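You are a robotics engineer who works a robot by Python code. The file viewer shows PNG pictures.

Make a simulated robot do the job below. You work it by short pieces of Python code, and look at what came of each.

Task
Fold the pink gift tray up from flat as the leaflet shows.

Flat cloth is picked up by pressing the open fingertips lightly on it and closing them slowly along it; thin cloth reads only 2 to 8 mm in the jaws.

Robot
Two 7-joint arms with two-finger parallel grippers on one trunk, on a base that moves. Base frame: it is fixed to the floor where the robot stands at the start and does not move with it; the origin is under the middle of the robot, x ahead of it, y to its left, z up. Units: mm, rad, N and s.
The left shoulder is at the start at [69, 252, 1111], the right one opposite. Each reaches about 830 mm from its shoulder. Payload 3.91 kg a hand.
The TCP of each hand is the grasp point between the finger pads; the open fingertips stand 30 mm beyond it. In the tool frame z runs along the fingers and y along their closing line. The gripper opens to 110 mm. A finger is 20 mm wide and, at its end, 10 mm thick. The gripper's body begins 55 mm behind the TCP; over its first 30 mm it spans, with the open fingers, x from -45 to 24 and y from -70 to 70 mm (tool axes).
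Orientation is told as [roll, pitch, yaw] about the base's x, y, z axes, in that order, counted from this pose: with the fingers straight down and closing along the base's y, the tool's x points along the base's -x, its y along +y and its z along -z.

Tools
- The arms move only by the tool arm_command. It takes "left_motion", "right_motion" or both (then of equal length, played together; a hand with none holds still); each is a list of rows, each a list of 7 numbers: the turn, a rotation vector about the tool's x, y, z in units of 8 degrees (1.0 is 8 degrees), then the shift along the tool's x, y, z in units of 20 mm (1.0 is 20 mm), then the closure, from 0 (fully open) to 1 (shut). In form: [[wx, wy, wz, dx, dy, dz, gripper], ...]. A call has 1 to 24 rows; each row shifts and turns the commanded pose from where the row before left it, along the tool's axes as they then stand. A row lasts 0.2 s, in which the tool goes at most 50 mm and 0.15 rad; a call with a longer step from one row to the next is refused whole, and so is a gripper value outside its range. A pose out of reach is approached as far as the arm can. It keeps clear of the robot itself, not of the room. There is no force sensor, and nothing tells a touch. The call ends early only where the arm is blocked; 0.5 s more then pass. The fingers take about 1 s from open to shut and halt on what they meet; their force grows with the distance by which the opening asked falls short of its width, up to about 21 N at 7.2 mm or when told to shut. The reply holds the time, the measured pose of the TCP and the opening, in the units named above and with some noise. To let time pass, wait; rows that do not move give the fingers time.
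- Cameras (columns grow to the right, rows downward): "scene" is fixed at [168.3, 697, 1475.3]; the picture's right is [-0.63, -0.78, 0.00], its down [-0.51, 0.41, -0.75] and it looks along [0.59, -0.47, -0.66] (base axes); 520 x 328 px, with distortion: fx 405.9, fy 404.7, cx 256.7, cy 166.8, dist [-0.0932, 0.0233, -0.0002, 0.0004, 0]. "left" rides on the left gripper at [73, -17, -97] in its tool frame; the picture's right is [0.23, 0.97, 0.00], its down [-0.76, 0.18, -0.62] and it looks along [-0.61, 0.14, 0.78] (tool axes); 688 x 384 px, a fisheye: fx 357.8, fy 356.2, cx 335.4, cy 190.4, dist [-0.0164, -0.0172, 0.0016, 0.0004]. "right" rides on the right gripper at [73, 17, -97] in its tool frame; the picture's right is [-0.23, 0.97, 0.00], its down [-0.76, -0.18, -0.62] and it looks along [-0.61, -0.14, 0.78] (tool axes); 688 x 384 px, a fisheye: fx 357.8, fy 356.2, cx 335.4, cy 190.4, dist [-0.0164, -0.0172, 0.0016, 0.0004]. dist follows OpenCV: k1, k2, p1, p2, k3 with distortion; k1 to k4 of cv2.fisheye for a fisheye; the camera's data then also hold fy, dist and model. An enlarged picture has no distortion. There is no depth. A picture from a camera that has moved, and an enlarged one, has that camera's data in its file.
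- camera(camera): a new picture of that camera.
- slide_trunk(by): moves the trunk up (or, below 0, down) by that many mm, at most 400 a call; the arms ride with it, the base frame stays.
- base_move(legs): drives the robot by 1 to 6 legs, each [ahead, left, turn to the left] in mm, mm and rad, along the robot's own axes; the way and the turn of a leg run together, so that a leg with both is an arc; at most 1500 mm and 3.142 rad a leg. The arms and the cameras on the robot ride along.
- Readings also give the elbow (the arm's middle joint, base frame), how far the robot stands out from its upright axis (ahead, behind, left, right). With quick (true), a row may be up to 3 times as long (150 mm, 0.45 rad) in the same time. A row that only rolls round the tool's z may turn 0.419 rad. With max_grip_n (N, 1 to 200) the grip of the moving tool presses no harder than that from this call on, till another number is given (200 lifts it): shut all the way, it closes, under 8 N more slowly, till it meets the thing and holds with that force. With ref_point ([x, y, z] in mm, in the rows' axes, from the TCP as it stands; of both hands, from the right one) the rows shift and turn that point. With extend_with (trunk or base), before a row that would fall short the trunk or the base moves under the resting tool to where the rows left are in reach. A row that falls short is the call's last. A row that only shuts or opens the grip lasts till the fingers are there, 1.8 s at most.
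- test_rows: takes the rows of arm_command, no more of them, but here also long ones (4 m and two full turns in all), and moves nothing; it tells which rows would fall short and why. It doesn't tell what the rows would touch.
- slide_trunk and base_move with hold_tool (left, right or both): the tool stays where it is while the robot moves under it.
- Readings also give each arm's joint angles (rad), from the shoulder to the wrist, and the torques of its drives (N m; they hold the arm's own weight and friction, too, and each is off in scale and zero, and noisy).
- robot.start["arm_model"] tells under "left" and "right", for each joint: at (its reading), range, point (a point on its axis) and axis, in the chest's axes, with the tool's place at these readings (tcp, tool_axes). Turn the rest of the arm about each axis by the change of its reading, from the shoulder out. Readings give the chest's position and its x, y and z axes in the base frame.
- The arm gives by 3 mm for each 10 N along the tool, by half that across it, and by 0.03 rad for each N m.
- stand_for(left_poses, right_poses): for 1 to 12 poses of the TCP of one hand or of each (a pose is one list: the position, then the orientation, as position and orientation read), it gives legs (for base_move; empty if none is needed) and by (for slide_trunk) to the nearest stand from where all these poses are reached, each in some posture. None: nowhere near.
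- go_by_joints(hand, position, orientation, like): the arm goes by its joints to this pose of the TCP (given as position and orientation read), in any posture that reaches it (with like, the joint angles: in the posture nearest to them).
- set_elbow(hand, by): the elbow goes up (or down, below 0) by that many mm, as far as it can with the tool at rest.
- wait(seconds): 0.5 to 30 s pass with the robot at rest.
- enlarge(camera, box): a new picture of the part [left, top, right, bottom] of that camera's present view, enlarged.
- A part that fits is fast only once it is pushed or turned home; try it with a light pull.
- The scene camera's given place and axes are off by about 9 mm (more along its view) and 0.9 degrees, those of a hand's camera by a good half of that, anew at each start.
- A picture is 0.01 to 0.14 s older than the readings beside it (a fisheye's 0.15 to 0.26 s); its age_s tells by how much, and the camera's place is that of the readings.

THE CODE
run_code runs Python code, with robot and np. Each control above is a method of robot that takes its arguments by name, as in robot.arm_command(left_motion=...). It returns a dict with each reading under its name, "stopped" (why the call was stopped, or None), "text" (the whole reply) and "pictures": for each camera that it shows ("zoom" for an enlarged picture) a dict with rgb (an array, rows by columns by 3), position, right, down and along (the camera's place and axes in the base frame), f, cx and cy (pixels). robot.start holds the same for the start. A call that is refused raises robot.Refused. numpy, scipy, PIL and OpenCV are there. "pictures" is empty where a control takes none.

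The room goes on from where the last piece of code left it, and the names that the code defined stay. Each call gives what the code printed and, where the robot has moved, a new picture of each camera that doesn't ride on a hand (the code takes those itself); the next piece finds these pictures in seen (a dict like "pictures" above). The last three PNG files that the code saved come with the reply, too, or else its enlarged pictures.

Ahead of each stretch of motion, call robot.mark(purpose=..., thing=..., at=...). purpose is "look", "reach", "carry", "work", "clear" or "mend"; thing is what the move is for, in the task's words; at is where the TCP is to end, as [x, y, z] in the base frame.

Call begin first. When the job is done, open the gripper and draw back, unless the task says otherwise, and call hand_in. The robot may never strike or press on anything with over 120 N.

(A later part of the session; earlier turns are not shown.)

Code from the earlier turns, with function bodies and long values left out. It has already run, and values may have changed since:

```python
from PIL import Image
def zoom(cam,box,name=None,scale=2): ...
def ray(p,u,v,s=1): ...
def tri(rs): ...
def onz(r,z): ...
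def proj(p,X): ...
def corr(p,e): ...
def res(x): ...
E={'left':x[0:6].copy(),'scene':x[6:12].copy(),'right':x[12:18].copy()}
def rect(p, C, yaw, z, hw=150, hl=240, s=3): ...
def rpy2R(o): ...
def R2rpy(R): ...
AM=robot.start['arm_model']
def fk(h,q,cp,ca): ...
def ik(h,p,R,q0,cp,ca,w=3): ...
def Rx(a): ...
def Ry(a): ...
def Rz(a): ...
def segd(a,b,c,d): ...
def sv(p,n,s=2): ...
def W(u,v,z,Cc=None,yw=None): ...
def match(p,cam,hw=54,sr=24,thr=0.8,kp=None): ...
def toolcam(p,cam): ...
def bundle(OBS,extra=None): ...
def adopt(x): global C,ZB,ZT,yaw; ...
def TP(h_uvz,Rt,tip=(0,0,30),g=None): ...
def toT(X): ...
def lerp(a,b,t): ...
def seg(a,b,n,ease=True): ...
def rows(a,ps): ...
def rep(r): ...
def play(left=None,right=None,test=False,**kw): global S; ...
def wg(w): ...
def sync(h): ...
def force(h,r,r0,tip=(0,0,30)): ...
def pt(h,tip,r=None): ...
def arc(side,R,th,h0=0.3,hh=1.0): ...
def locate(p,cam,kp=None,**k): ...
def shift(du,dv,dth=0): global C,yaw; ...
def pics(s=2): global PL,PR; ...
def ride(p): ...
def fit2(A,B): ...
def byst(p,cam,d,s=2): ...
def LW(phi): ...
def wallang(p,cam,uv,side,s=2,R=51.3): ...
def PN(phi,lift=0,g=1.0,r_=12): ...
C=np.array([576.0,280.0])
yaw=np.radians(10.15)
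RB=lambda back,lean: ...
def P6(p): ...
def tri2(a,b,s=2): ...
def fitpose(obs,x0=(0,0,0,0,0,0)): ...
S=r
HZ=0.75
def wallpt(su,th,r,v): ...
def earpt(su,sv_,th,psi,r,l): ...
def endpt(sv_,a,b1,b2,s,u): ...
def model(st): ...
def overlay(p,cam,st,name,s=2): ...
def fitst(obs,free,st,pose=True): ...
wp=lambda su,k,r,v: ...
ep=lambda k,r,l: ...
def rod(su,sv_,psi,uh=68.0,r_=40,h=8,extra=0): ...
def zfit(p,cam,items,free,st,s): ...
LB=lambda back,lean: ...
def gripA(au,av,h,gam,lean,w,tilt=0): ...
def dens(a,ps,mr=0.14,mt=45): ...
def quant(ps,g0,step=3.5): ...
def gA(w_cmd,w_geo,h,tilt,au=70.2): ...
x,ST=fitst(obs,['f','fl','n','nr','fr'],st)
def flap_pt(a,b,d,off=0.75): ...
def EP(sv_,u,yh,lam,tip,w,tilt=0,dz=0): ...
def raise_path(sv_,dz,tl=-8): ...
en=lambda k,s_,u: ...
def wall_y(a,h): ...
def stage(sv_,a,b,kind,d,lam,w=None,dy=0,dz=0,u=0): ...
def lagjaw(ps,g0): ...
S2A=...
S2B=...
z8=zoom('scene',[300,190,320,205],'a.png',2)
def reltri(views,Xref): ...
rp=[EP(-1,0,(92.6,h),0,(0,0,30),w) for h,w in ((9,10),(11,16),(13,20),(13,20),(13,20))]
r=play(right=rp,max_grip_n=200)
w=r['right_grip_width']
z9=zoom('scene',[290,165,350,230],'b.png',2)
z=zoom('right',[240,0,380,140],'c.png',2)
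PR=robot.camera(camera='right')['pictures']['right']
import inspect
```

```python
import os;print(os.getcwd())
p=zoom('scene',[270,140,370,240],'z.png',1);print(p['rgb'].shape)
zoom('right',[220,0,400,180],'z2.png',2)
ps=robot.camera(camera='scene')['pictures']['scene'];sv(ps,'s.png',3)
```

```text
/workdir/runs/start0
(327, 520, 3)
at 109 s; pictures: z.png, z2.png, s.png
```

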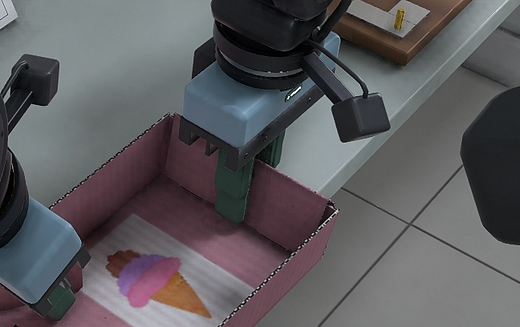

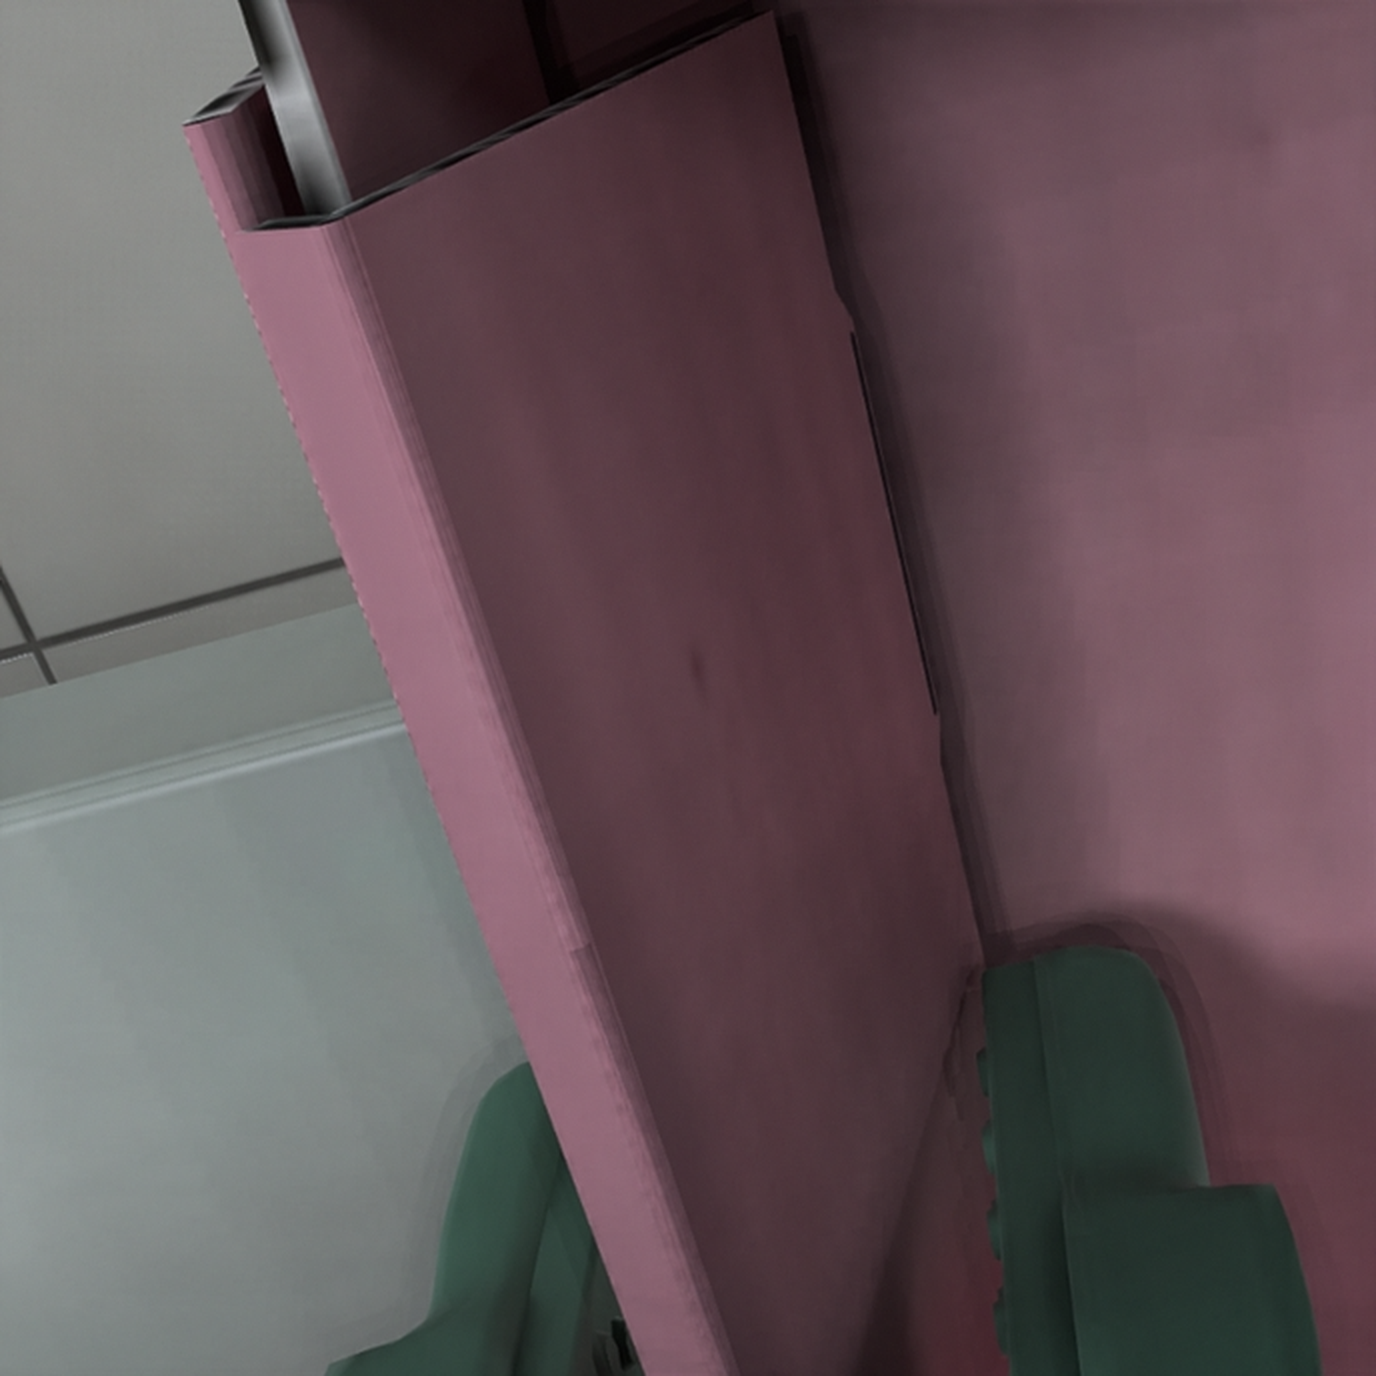

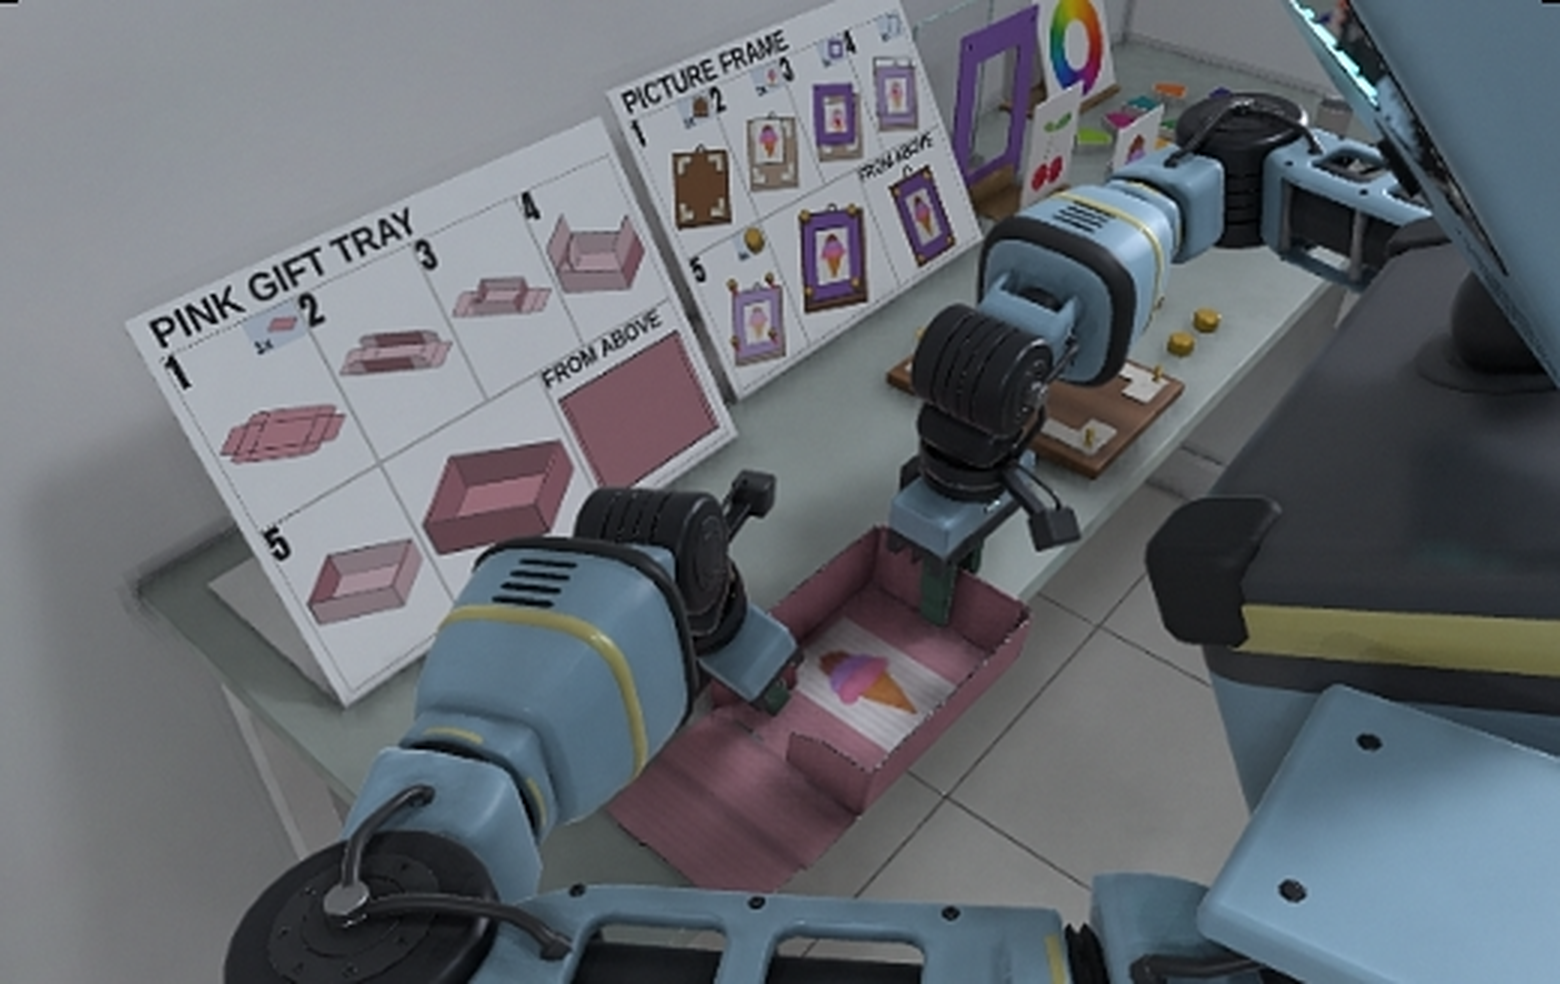

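```python
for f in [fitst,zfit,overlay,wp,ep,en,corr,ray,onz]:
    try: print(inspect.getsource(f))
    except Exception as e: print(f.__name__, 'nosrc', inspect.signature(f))
print(ST,E,HZ,C,np.degrees(yaw))
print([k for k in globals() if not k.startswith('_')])
ZA=zoom('right',[240,10,300,50],'z1.png',2)
ZBb=zoom('right',[305,0,365,100],'z2.png',2)
ZS=zoom('scene',[316,195,350,222],'z3.png',2)
```

```text
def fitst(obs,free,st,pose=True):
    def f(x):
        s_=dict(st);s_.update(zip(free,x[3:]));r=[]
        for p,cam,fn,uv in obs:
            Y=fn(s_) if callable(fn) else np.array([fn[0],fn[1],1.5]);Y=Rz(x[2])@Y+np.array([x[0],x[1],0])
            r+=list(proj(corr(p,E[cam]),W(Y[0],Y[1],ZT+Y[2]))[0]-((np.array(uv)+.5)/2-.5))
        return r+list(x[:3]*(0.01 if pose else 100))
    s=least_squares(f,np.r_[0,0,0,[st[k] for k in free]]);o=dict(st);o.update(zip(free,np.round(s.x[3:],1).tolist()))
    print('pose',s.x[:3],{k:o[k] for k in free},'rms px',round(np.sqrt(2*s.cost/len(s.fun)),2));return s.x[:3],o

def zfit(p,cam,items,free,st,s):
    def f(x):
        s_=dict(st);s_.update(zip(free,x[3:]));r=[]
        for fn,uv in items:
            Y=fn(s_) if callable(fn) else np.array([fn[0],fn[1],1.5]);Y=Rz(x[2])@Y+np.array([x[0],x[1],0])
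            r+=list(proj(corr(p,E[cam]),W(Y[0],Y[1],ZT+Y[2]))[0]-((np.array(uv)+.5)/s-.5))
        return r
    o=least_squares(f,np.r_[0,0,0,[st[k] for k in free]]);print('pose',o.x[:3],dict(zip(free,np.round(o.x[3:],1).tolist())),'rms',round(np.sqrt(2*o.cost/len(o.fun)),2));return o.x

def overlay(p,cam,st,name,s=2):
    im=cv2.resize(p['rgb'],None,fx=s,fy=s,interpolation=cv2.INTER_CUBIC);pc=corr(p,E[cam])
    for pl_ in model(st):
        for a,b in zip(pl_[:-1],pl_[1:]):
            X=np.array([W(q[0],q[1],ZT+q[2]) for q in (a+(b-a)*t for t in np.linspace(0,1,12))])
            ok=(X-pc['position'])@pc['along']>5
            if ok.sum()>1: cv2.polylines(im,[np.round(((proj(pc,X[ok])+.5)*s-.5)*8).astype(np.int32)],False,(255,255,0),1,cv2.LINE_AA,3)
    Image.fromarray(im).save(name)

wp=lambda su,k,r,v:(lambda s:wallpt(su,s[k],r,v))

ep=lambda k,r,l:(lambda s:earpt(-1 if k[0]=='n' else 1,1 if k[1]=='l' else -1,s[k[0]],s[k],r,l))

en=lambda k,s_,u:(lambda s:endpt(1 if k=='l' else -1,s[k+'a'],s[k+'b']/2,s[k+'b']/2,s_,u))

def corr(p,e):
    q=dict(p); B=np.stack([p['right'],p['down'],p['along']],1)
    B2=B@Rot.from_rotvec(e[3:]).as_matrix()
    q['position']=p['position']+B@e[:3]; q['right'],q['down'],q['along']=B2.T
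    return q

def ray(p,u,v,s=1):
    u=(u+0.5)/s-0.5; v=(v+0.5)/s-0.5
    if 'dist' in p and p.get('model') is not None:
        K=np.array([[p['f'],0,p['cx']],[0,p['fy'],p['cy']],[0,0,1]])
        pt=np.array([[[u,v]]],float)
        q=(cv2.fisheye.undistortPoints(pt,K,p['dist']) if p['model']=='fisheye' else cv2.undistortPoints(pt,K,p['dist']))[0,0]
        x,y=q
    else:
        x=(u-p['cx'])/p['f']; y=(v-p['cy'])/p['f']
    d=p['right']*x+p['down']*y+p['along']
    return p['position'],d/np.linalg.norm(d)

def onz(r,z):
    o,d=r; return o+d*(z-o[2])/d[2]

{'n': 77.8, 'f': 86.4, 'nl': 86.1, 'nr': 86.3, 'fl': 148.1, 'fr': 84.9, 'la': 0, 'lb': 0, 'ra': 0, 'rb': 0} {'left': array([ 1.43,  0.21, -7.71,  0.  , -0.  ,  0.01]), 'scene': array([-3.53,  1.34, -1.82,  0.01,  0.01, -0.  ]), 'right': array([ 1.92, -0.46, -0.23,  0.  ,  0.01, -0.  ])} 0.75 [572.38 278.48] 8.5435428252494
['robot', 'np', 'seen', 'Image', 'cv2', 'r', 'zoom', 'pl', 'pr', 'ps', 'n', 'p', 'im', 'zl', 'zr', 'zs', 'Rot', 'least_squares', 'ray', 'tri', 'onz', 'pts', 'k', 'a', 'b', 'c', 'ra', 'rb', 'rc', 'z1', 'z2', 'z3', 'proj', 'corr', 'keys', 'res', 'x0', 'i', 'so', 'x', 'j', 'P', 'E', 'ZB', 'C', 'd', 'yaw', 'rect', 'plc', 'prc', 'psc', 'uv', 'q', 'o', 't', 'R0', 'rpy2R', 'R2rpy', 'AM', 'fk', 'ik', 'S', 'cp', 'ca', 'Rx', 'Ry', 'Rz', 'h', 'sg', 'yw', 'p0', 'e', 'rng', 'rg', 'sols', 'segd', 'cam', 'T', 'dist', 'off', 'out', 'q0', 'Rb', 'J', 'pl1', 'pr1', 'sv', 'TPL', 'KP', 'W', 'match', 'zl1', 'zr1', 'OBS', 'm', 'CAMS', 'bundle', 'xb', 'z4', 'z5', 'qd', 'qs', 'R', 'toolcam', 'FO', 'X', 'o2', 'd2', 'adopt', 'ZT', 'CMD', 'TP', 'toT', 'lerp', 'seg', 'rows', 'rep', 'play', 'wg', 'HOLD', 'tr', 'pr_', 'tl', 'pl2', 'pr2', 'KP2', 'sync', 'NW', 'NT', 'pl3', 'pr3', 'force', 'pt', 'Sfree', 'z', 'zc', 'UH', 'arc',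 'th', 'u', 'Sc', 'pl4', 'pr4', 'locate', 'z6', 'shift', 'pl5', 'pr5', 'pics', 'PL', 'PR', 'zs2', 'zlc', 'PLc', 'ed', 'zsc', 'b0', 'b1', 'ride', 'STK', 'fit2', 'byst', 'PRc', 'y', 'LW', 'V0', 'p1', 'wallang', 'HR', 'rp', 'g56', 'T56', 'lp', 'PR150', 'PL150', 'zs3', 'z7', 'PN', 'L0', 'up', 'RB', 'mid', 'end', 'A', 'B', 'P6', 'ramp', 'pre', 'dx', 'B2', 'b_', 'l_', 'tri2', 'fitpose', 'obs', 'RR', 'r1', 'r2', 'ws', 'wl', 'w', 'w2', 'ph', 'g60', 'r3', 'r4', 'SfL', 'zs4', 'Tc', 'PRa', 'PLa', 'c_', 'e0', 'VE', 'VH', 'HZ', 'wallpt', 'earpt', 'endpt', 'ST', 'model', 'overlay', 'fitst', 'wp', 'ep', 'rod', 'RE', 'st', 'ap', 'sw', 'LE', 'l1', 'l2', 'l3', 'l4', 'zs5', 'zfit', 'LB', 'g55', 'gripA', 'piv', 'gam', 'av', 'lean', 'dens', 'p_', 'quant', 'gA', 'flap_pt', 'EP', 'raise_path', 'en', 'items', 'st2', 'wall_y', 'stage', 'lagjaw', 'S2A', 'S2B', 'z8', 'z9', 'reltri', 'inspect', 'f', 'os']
at 109 s; pictures: z1.png, z2.png, z3.png
```

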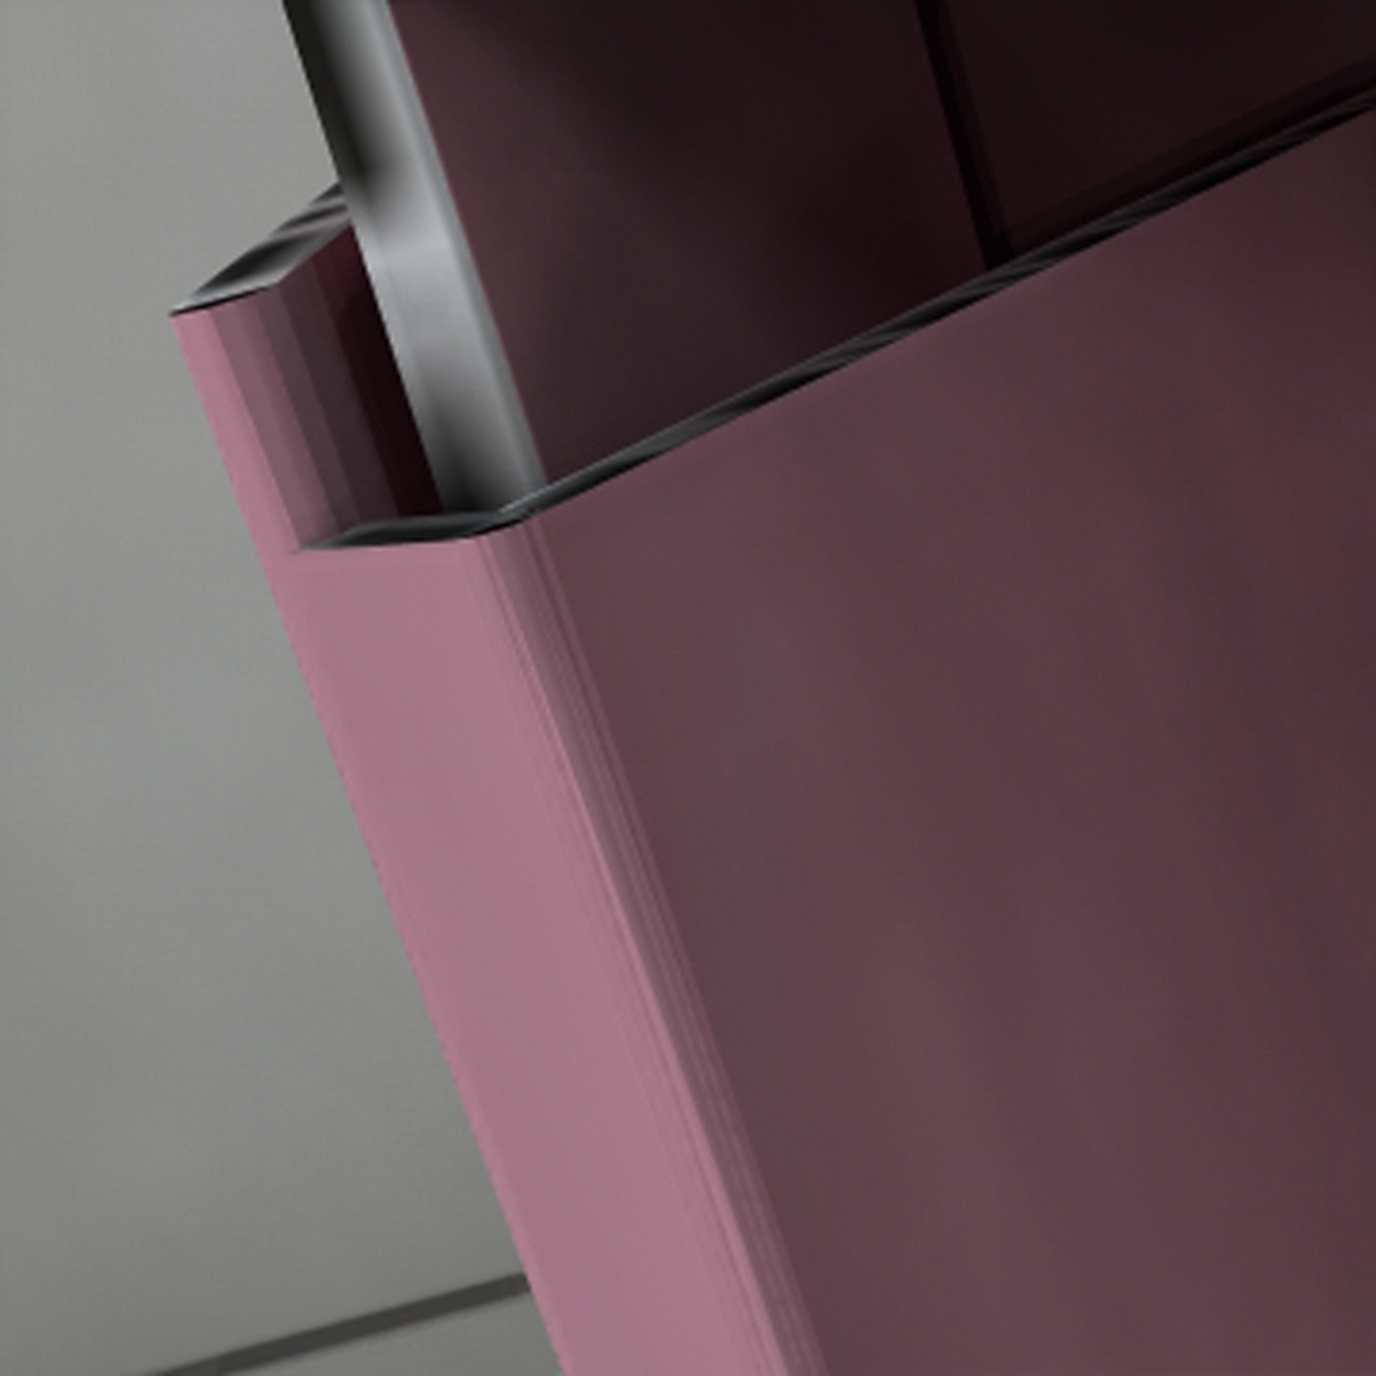

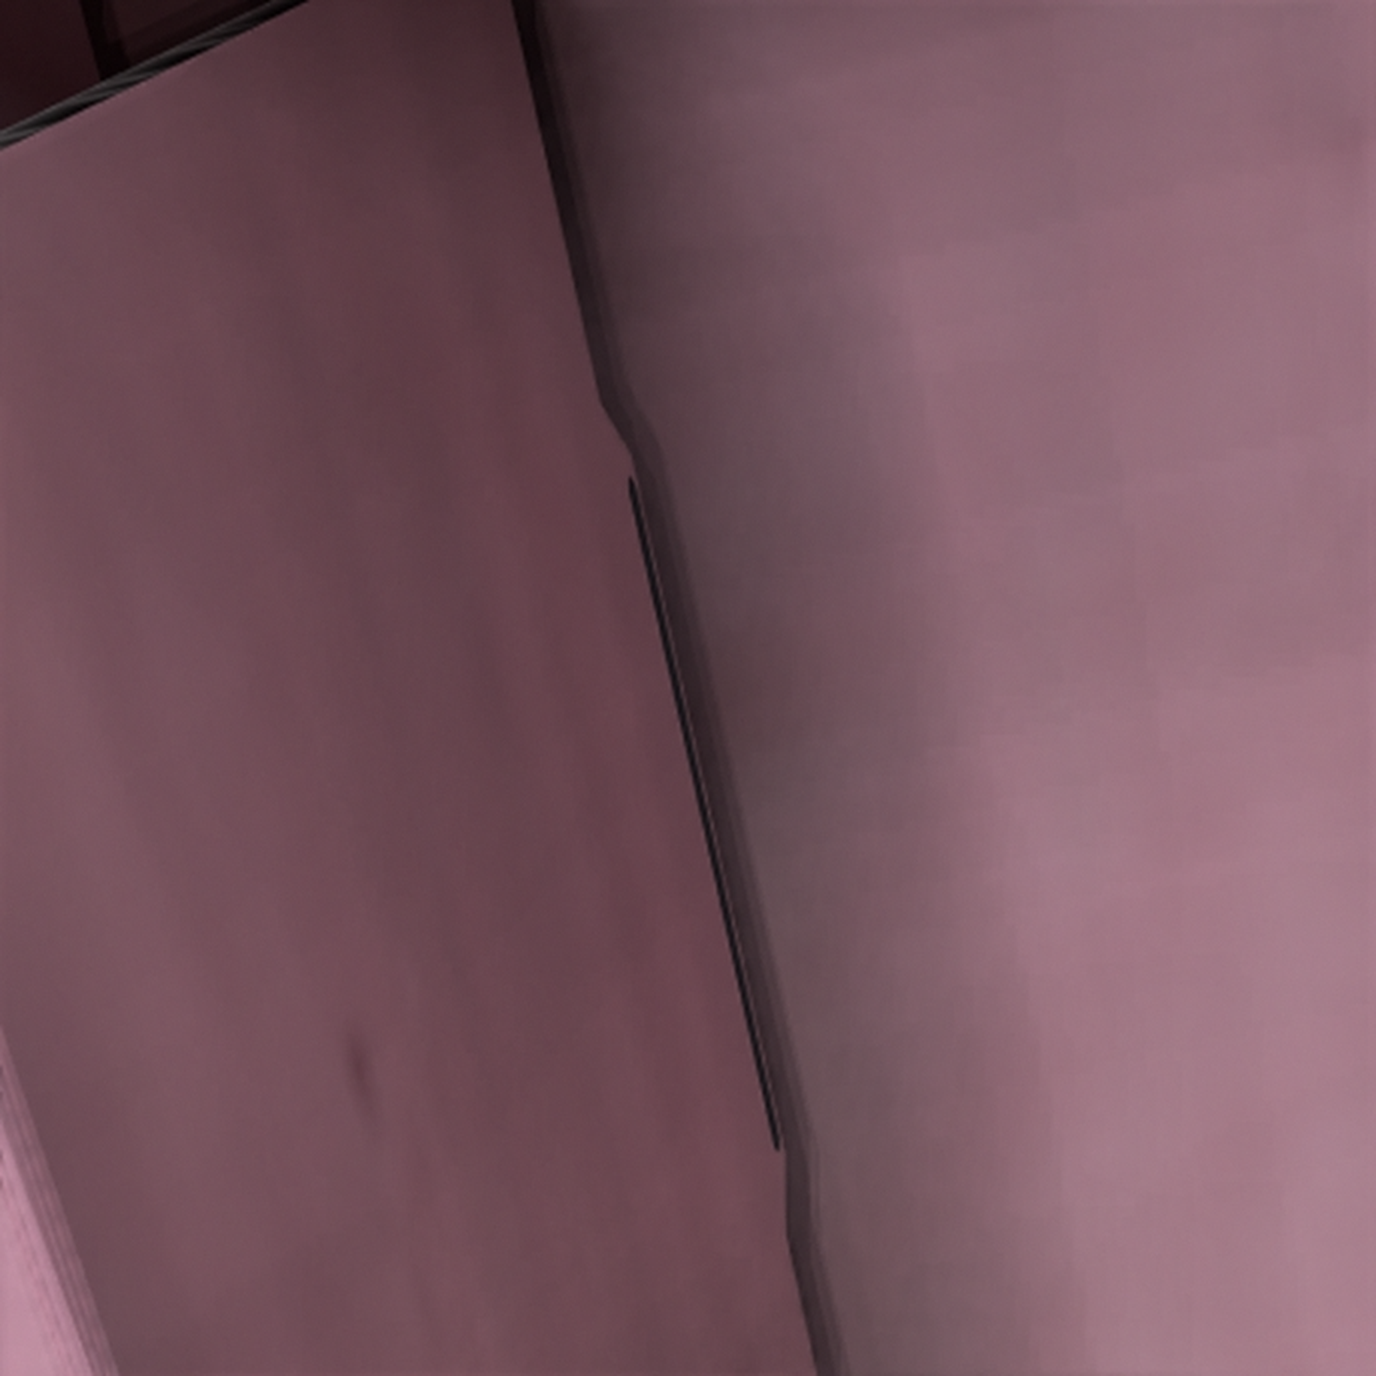

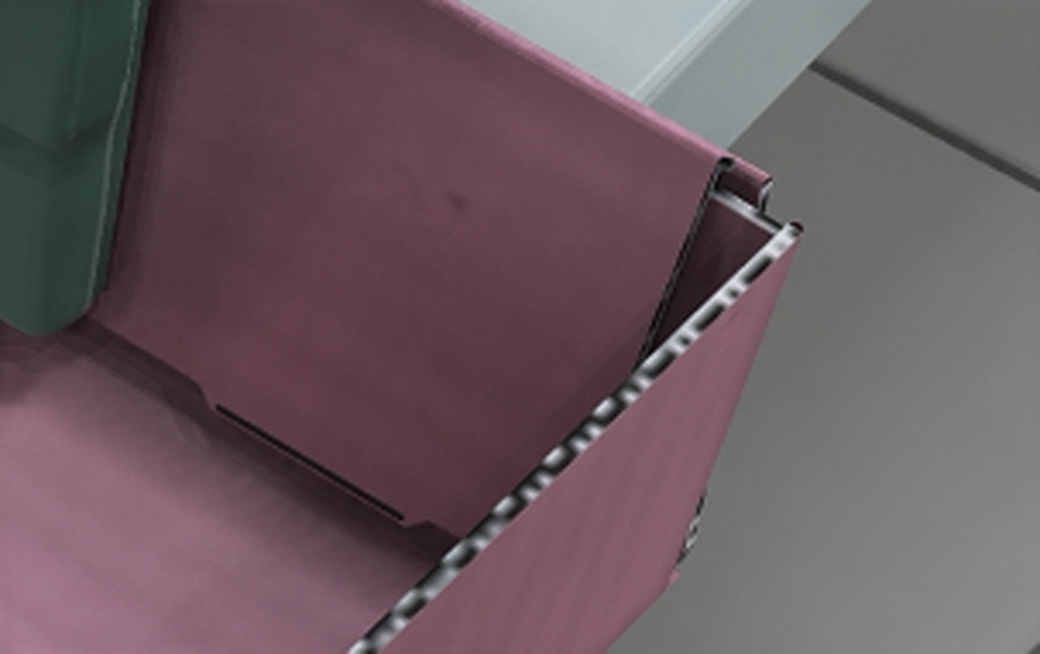

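```python
def onu(p,cam,uv,s,u):
    o,d=ray(corr(p,E[cam]),uv[0],uv[1],s);o2=toT(o);d2=Rz(-np.degrees(yaw))@d
    return o2+d2*(u-o2[0])/d2[0]
def onv(p,cam,uv,s,v):
    o,d=ray(corr(p,E[cam]),uv[0],uv[1],s);o2=toT(o);d2=Rz(-np.degrees(yaw))@d
    return o2+d2*(v-o2[1])/d2[1]
def onh(p,cam,uv,s,h):
    o,d=ray(corr(p,E[cam]),uv[0],uv[1],s);o2=toT(o);d2=Rz(-np.degrees(yaw))@d
    return o2+d2*(h-o2[2])/d2[2]
print('cam',toT(corr(ZA,E['right'])['position']), toT(corr(ZS,E['scene'])['position']))
for u in (-61,-62.5,-64):
    print(u,[onu(ZA,'right',q,2,u).round(1) for q in ((300,548),(470,538),(530,520),(1376,110))])
for q in ((170,315),(300,548),(470,538),(560,1376),(770,1376),(830,1376)): print(q,onh(ZA,'right',q,2,54.5).round(1))
for q in ((735,160),(722,162),(715,172),(643,365),(770,182),(712,195)): print(q,onu(ZS,'scene',q,2,-62).round(1))
```

```text
cam [-73.86 -72.76 137.29] [-336.34  477.95  675.39]
-61 [array([-61. , -98.9,  44.4]), array([-61. , -95.3,  47.7]), array([-61. , -94.4,  47.4]), array([-61. , -81.7,  26.3])]
-62.5 [array([-62.5, -95.9,  55.2]), array([-62.5, -92.7,  58.1]), array([-62.5, -91.9,  57.9]), array([-62.5, -80.6,  39.2])]
-64 [array([-64. , -92.8,  66.1]), array([-64. , -90.1,  68.6]), array([-64. , -89.3,  68.4]), array([-64. , -79.6,  52.2])]
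(170, 315) [-65.6 -96.7  54.5]
(300, 548) [-62.4 -96.1  54.5]
(470, 538) [-62.  -93.6  54.5]
(560, 1376) [-50.3 -96.7  54.5]
(770, 1376) [-49.5 -93.4  54.5]
(830, 1376) [-49.3 -92.5  54.5]
(735, 160) [ -62.  -102.4   47.5]
(722, 162) [-62.  -99.9  49.1]
(715, 172) [-62.  -98.9  48.6]
(643, 365) [-62.  -92.1  28.7]
(770, 182) [ -62.  -110.5   38.5]
(712, 195) [-62.  -99.2  45.4]
at 109 s; pictures: none, as the robot has not moved
```

```python
Z1=zoom('left',[462,220,516,254],'z1.png',2)
Z2=zoom('left',[326,200,380,234],'z2.png',2)
Z3=zoom('right',[630,0,686,60],'z3.png',2)
```

```text
at 109 s; pictures: z1.png, z2.png, z3.png
```

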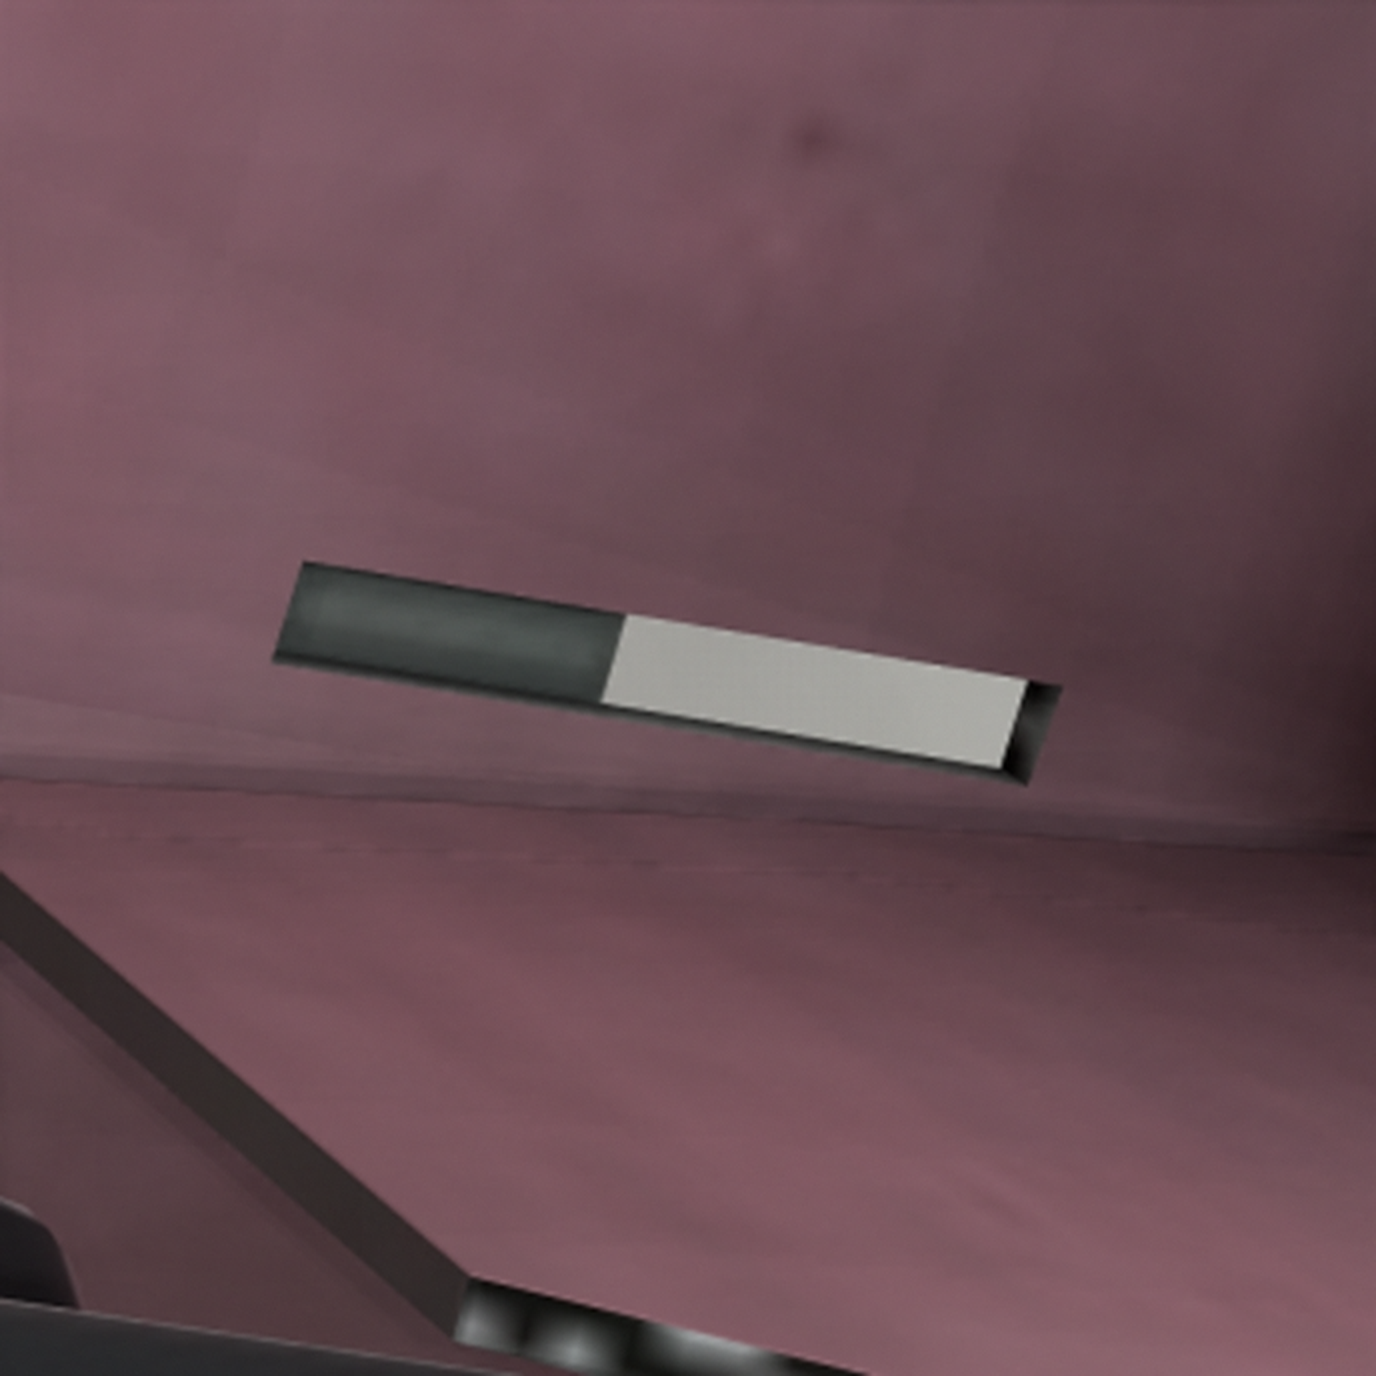

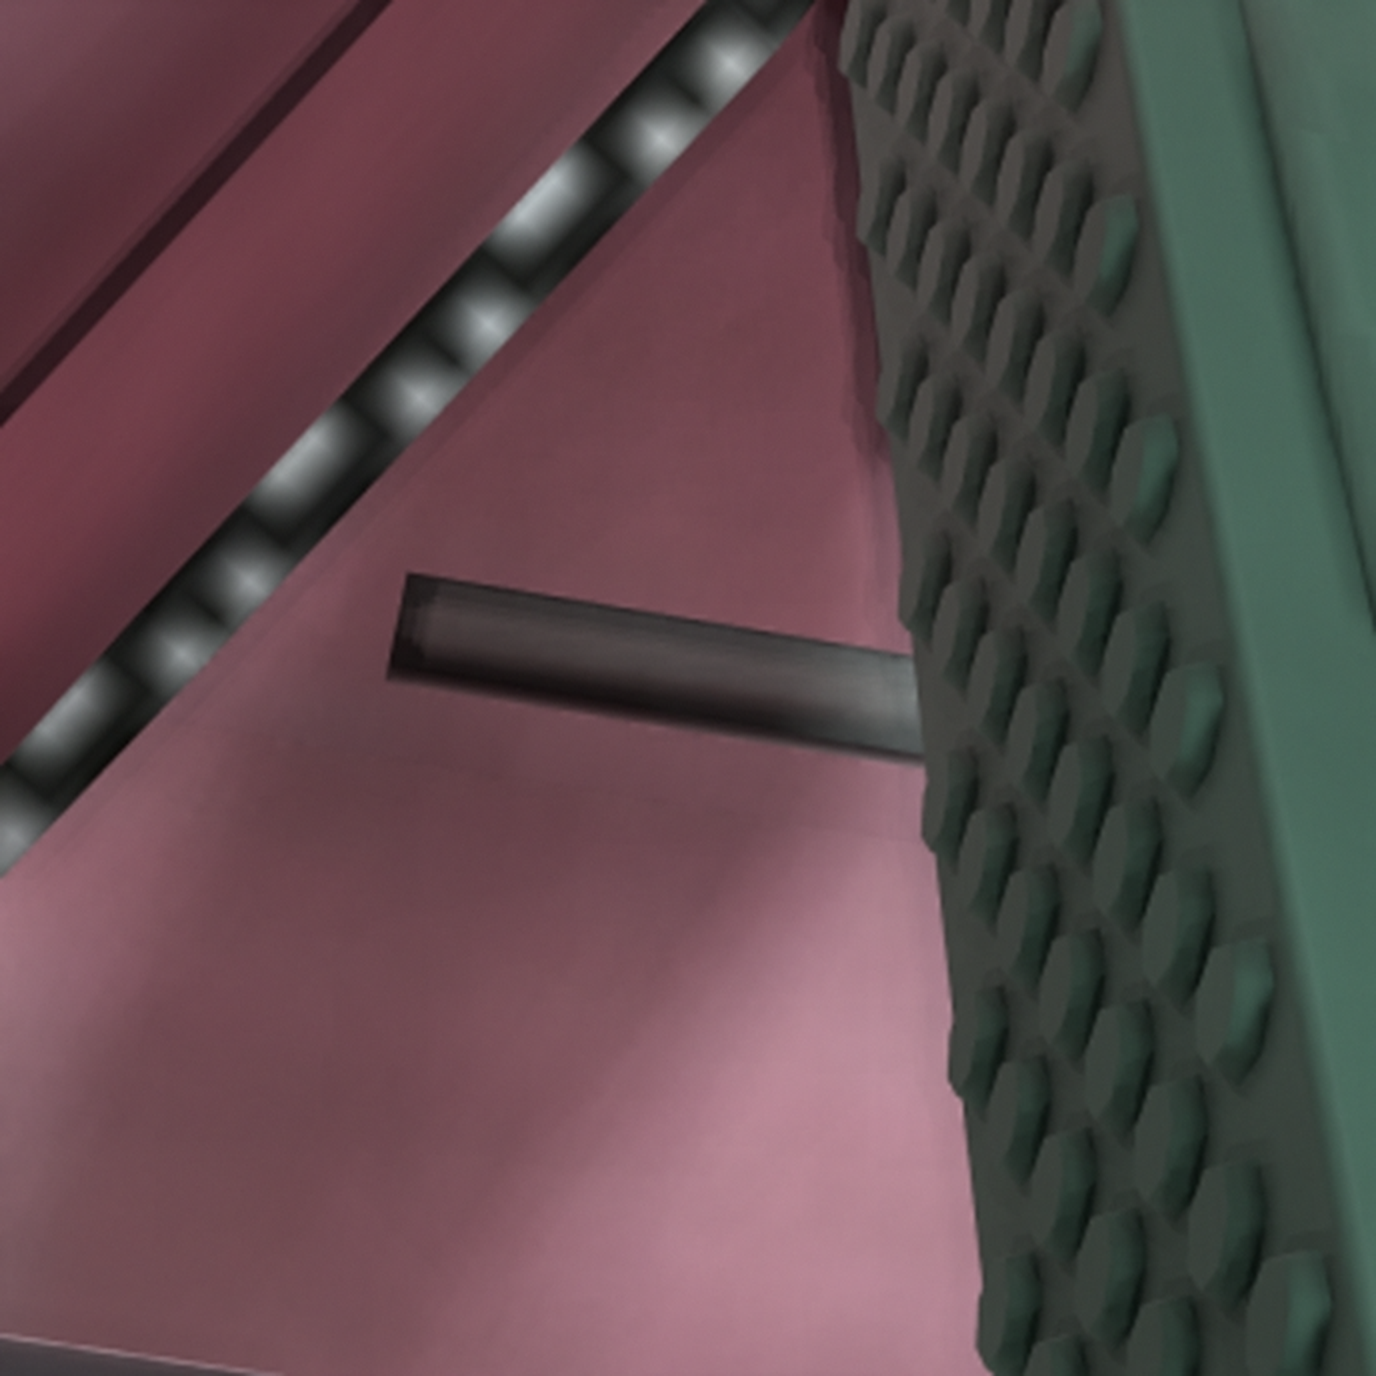

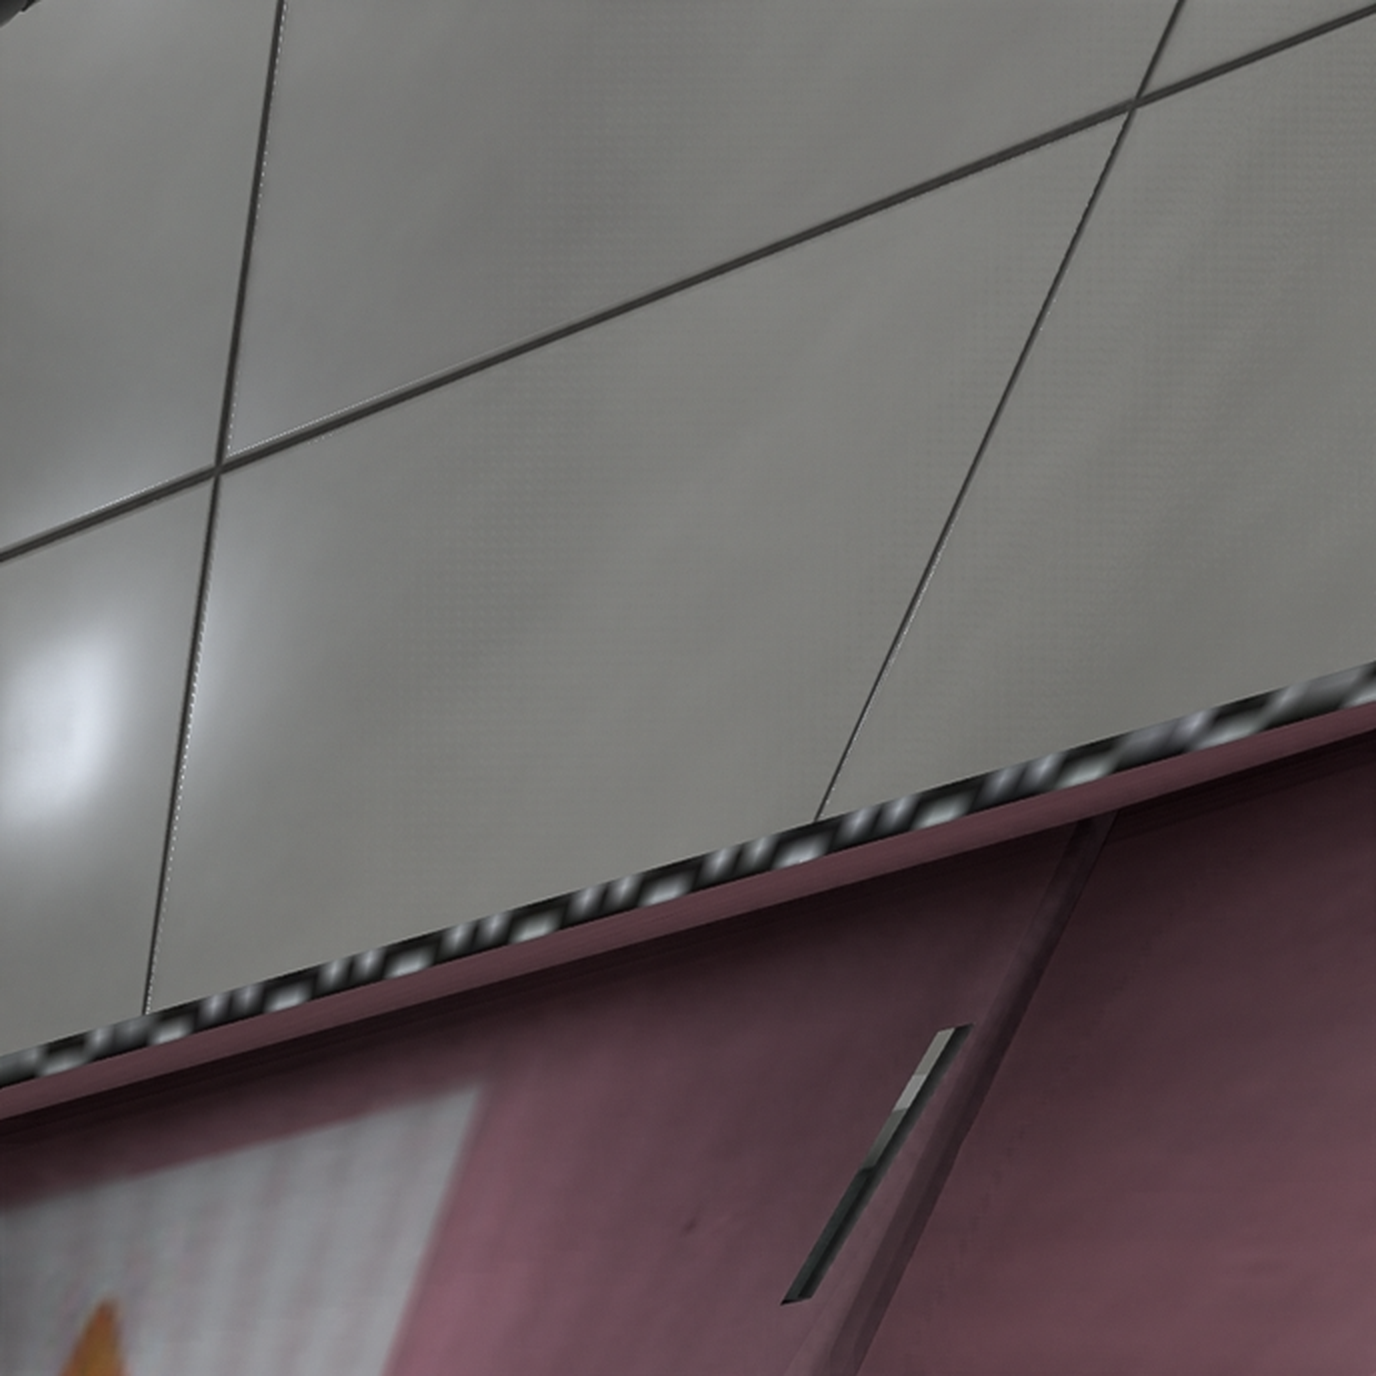

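```python
import glob,time
for k,v in list(globals().items()):
    if isinstance(v,dict) and 'rgb' in v: print(k,v['rgb'].shape,toT(v['position']).round(0),round(v['f']))
for f in sorted(glob.glob('*.png'),key=os.path.getmtime): print(f,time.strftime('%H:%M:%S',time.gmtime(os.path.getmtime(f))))
print(S['right_joint angles'] if 'right_joint angles' in S else S.keys())
print(AM['right'] if isinstance(AM,dict) else AM)
```

```text
pl (384, 688, 3) [-290.   60.  406.] 358
pr (384, 688, 3) [-187. -256.  336.] 358
ps (328, 520, 3) [-337.  474.  675.] 406
p (327, 520, 3) [-337.  474.  675.] 1312
zl (688, 688, 3) [-290.   60.  406.] 866
zr (688, 688, 3) [-187. -256.  336.] 289
zs (327, 520, 3) [-337.  474.  675.] 1007
z1 (327, 520, 3) [-337.  474.  675.] 1531
z2 (688, 688, 3) [-290.   60.  406.] 2081
z3 (688, 688, 3) [-290.   60.  406.] 2288
plc (384, 688, 3) [-292.   58.  408.] 358
prc (384, 688, 3) [-185. -254.  334.] 358
psc (328, 520, 3) [-338.  476.  674.] 406
pl1 (384, 688, 3) [-119.  312.  408.] 358
pr1 (384, 688, 3) [ 18.  10. 337.] 358
zl1 (688, 688, 3) [-119.  312.  408.] 504
zr1 (688, 688, 3) [ 18.  10. 337.] 678
z4 (688, 688, 3) [ 18.  10. 337.] 2295
z5 (688, 688, 3) [ 18.  10. 337.] 2112
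pl2 (384, 688, 3) [ 28. 120. 198.] 358
pr2 (384, 688, 3) [ 38. -80. 166.] 358
pl3 (384, 688, 3) [ 33. 118. 129.] 358
pr3 (384, 688, 3) [ 39. -79. 131.] 358
z (688, 688, 3) [-74. -75. 137.] 1456
zc (327, 520, 3) [-336.  478.  675.] 933
pl4 (384, 688, 3) [ 40. 119. 139.] 358
pr4 (384, 688, 3) [ 38. -80. 130.] 358
z6 (688, 688, 3) [ 38. -80. 130.] 560
pl5 (384, 688, 3) [ 40. 120. 128.] 358
pr5 (384, 688, 3) [ 38. -81. 128.] 358
PL (384, 688, 3) [ 69.  47. 150.] 358
PR (384, 688, 3) [-74. -75. 137.] 358
zs2 (327, 520, 3) [-337.  474.  675.] 1195
zlc (688, 688, 3) [-294.   61.  412.] 866
PLc (384, 688, 3) [-31. 134. 157.] 358
zsc (327, 520, 3) [-336.  478.  675.] 1195
PRc (384, 688, 3) [-147. -257.  124.] 358
PR150 (384, 688, 3) [-43. -86. 128.] 358
PL150 (384, 688, 3) [ 31. 117. 147.] 358
zs3 (327, 520, 3) [-337.  474.  675.] 1308
z7 (688, 688, 3) [-42. -86. 128.] 370
zs4 (327, 520, 3) [-337.  474.  675.] 1084
PRa (384, 688, 3) [-125.  -85.  132.] 358
PLa (384, 688, 3) [-57. 113. 127.] 358
zs5 (327, 520, 3) [-337.  474.  675.] 1460
z8 (327, 520, 3) [-337.  474.  675.] 6047
z9 (327, 520, 3) [-337.  474.  675.] 2024
ZA (688, 688, 3) [-74. -75. 137.] 2566
ZBb (688, 688, 3) [-74. -75. 137.] 2032
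ZS (327, 520, 3) [-337.  474.  675.] 4849
Z1 (688, 688, 3) [ 69.  47. 150.] 2566
Z2 (688, 688, 3) [ 69.  47. 150.] 2566
Z3 (688, 688, 3) [-74. -75. 137.] 428
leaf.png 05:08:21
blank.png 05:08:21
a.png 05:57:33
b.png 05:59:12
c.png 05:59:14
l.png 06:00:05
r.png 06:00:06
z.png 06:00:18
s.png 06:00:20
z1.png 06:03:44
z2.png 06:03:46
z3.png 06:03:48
[1.97, 0.534, -1.709, 2.042, -1.745, 1.442, -1.555]
{'at': [2.28394, 0.2426, -1.4858, 1.53065, -1.37357, 1.71112, -1.83033], 'range': [[-1.15192, 2.96706], [-0.40143, 2.56563], [-2.56563, 2.56563], [0.03491, 2.51327], [-2.86234, 2.86234], [-2.00713, 2.00713], [-3.00197, 3.00197]], 'point': [[20.0, -182.0, 0.0], [20.0, -252.0, 0.0], [93.3, -276.0, 63.4], [268.1, -302.9, 218.0], [305.2, -217.2, 260.9], [337.5, -17.3, 312.3], [364.2, -17.3, 264.2]], 'axis': [[0.0, -1.0, 0.0], [0.6542, 0.0, -0.7563], [0.7342, -0.2402, 0.635], [-0.6672, -0.0823, 0.7403], [0.1548, 0.9568, 0.246], [-0.8452, 0.2572, -0.4686], [0.4849, 0.0002, -0.8746]], 'slides': [False, False, False, False, False, False, False], 'tcp': [429.7, -17.3, 146.1], 'tool_axes': [[-0.8746, 0.0007, -0.4849], [0.0005, 1.0, 0.0005], [0.4849, 0.0002, -0.8746]]}
at 109 s; pictures: none, as the robot has not moved
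```

```python
for n_,f in (('a.png','z1.png'),('b.png','z2.png'),('c.png','z3.png')):
    Image.open(n_).save(f)
sv(z,'z1.png',2);sv(z8,'z2.png',2);sv(z9,'z3.png',2)
```

```text
at 109 s; pictures: z1.png, z2.png, z3.png
```

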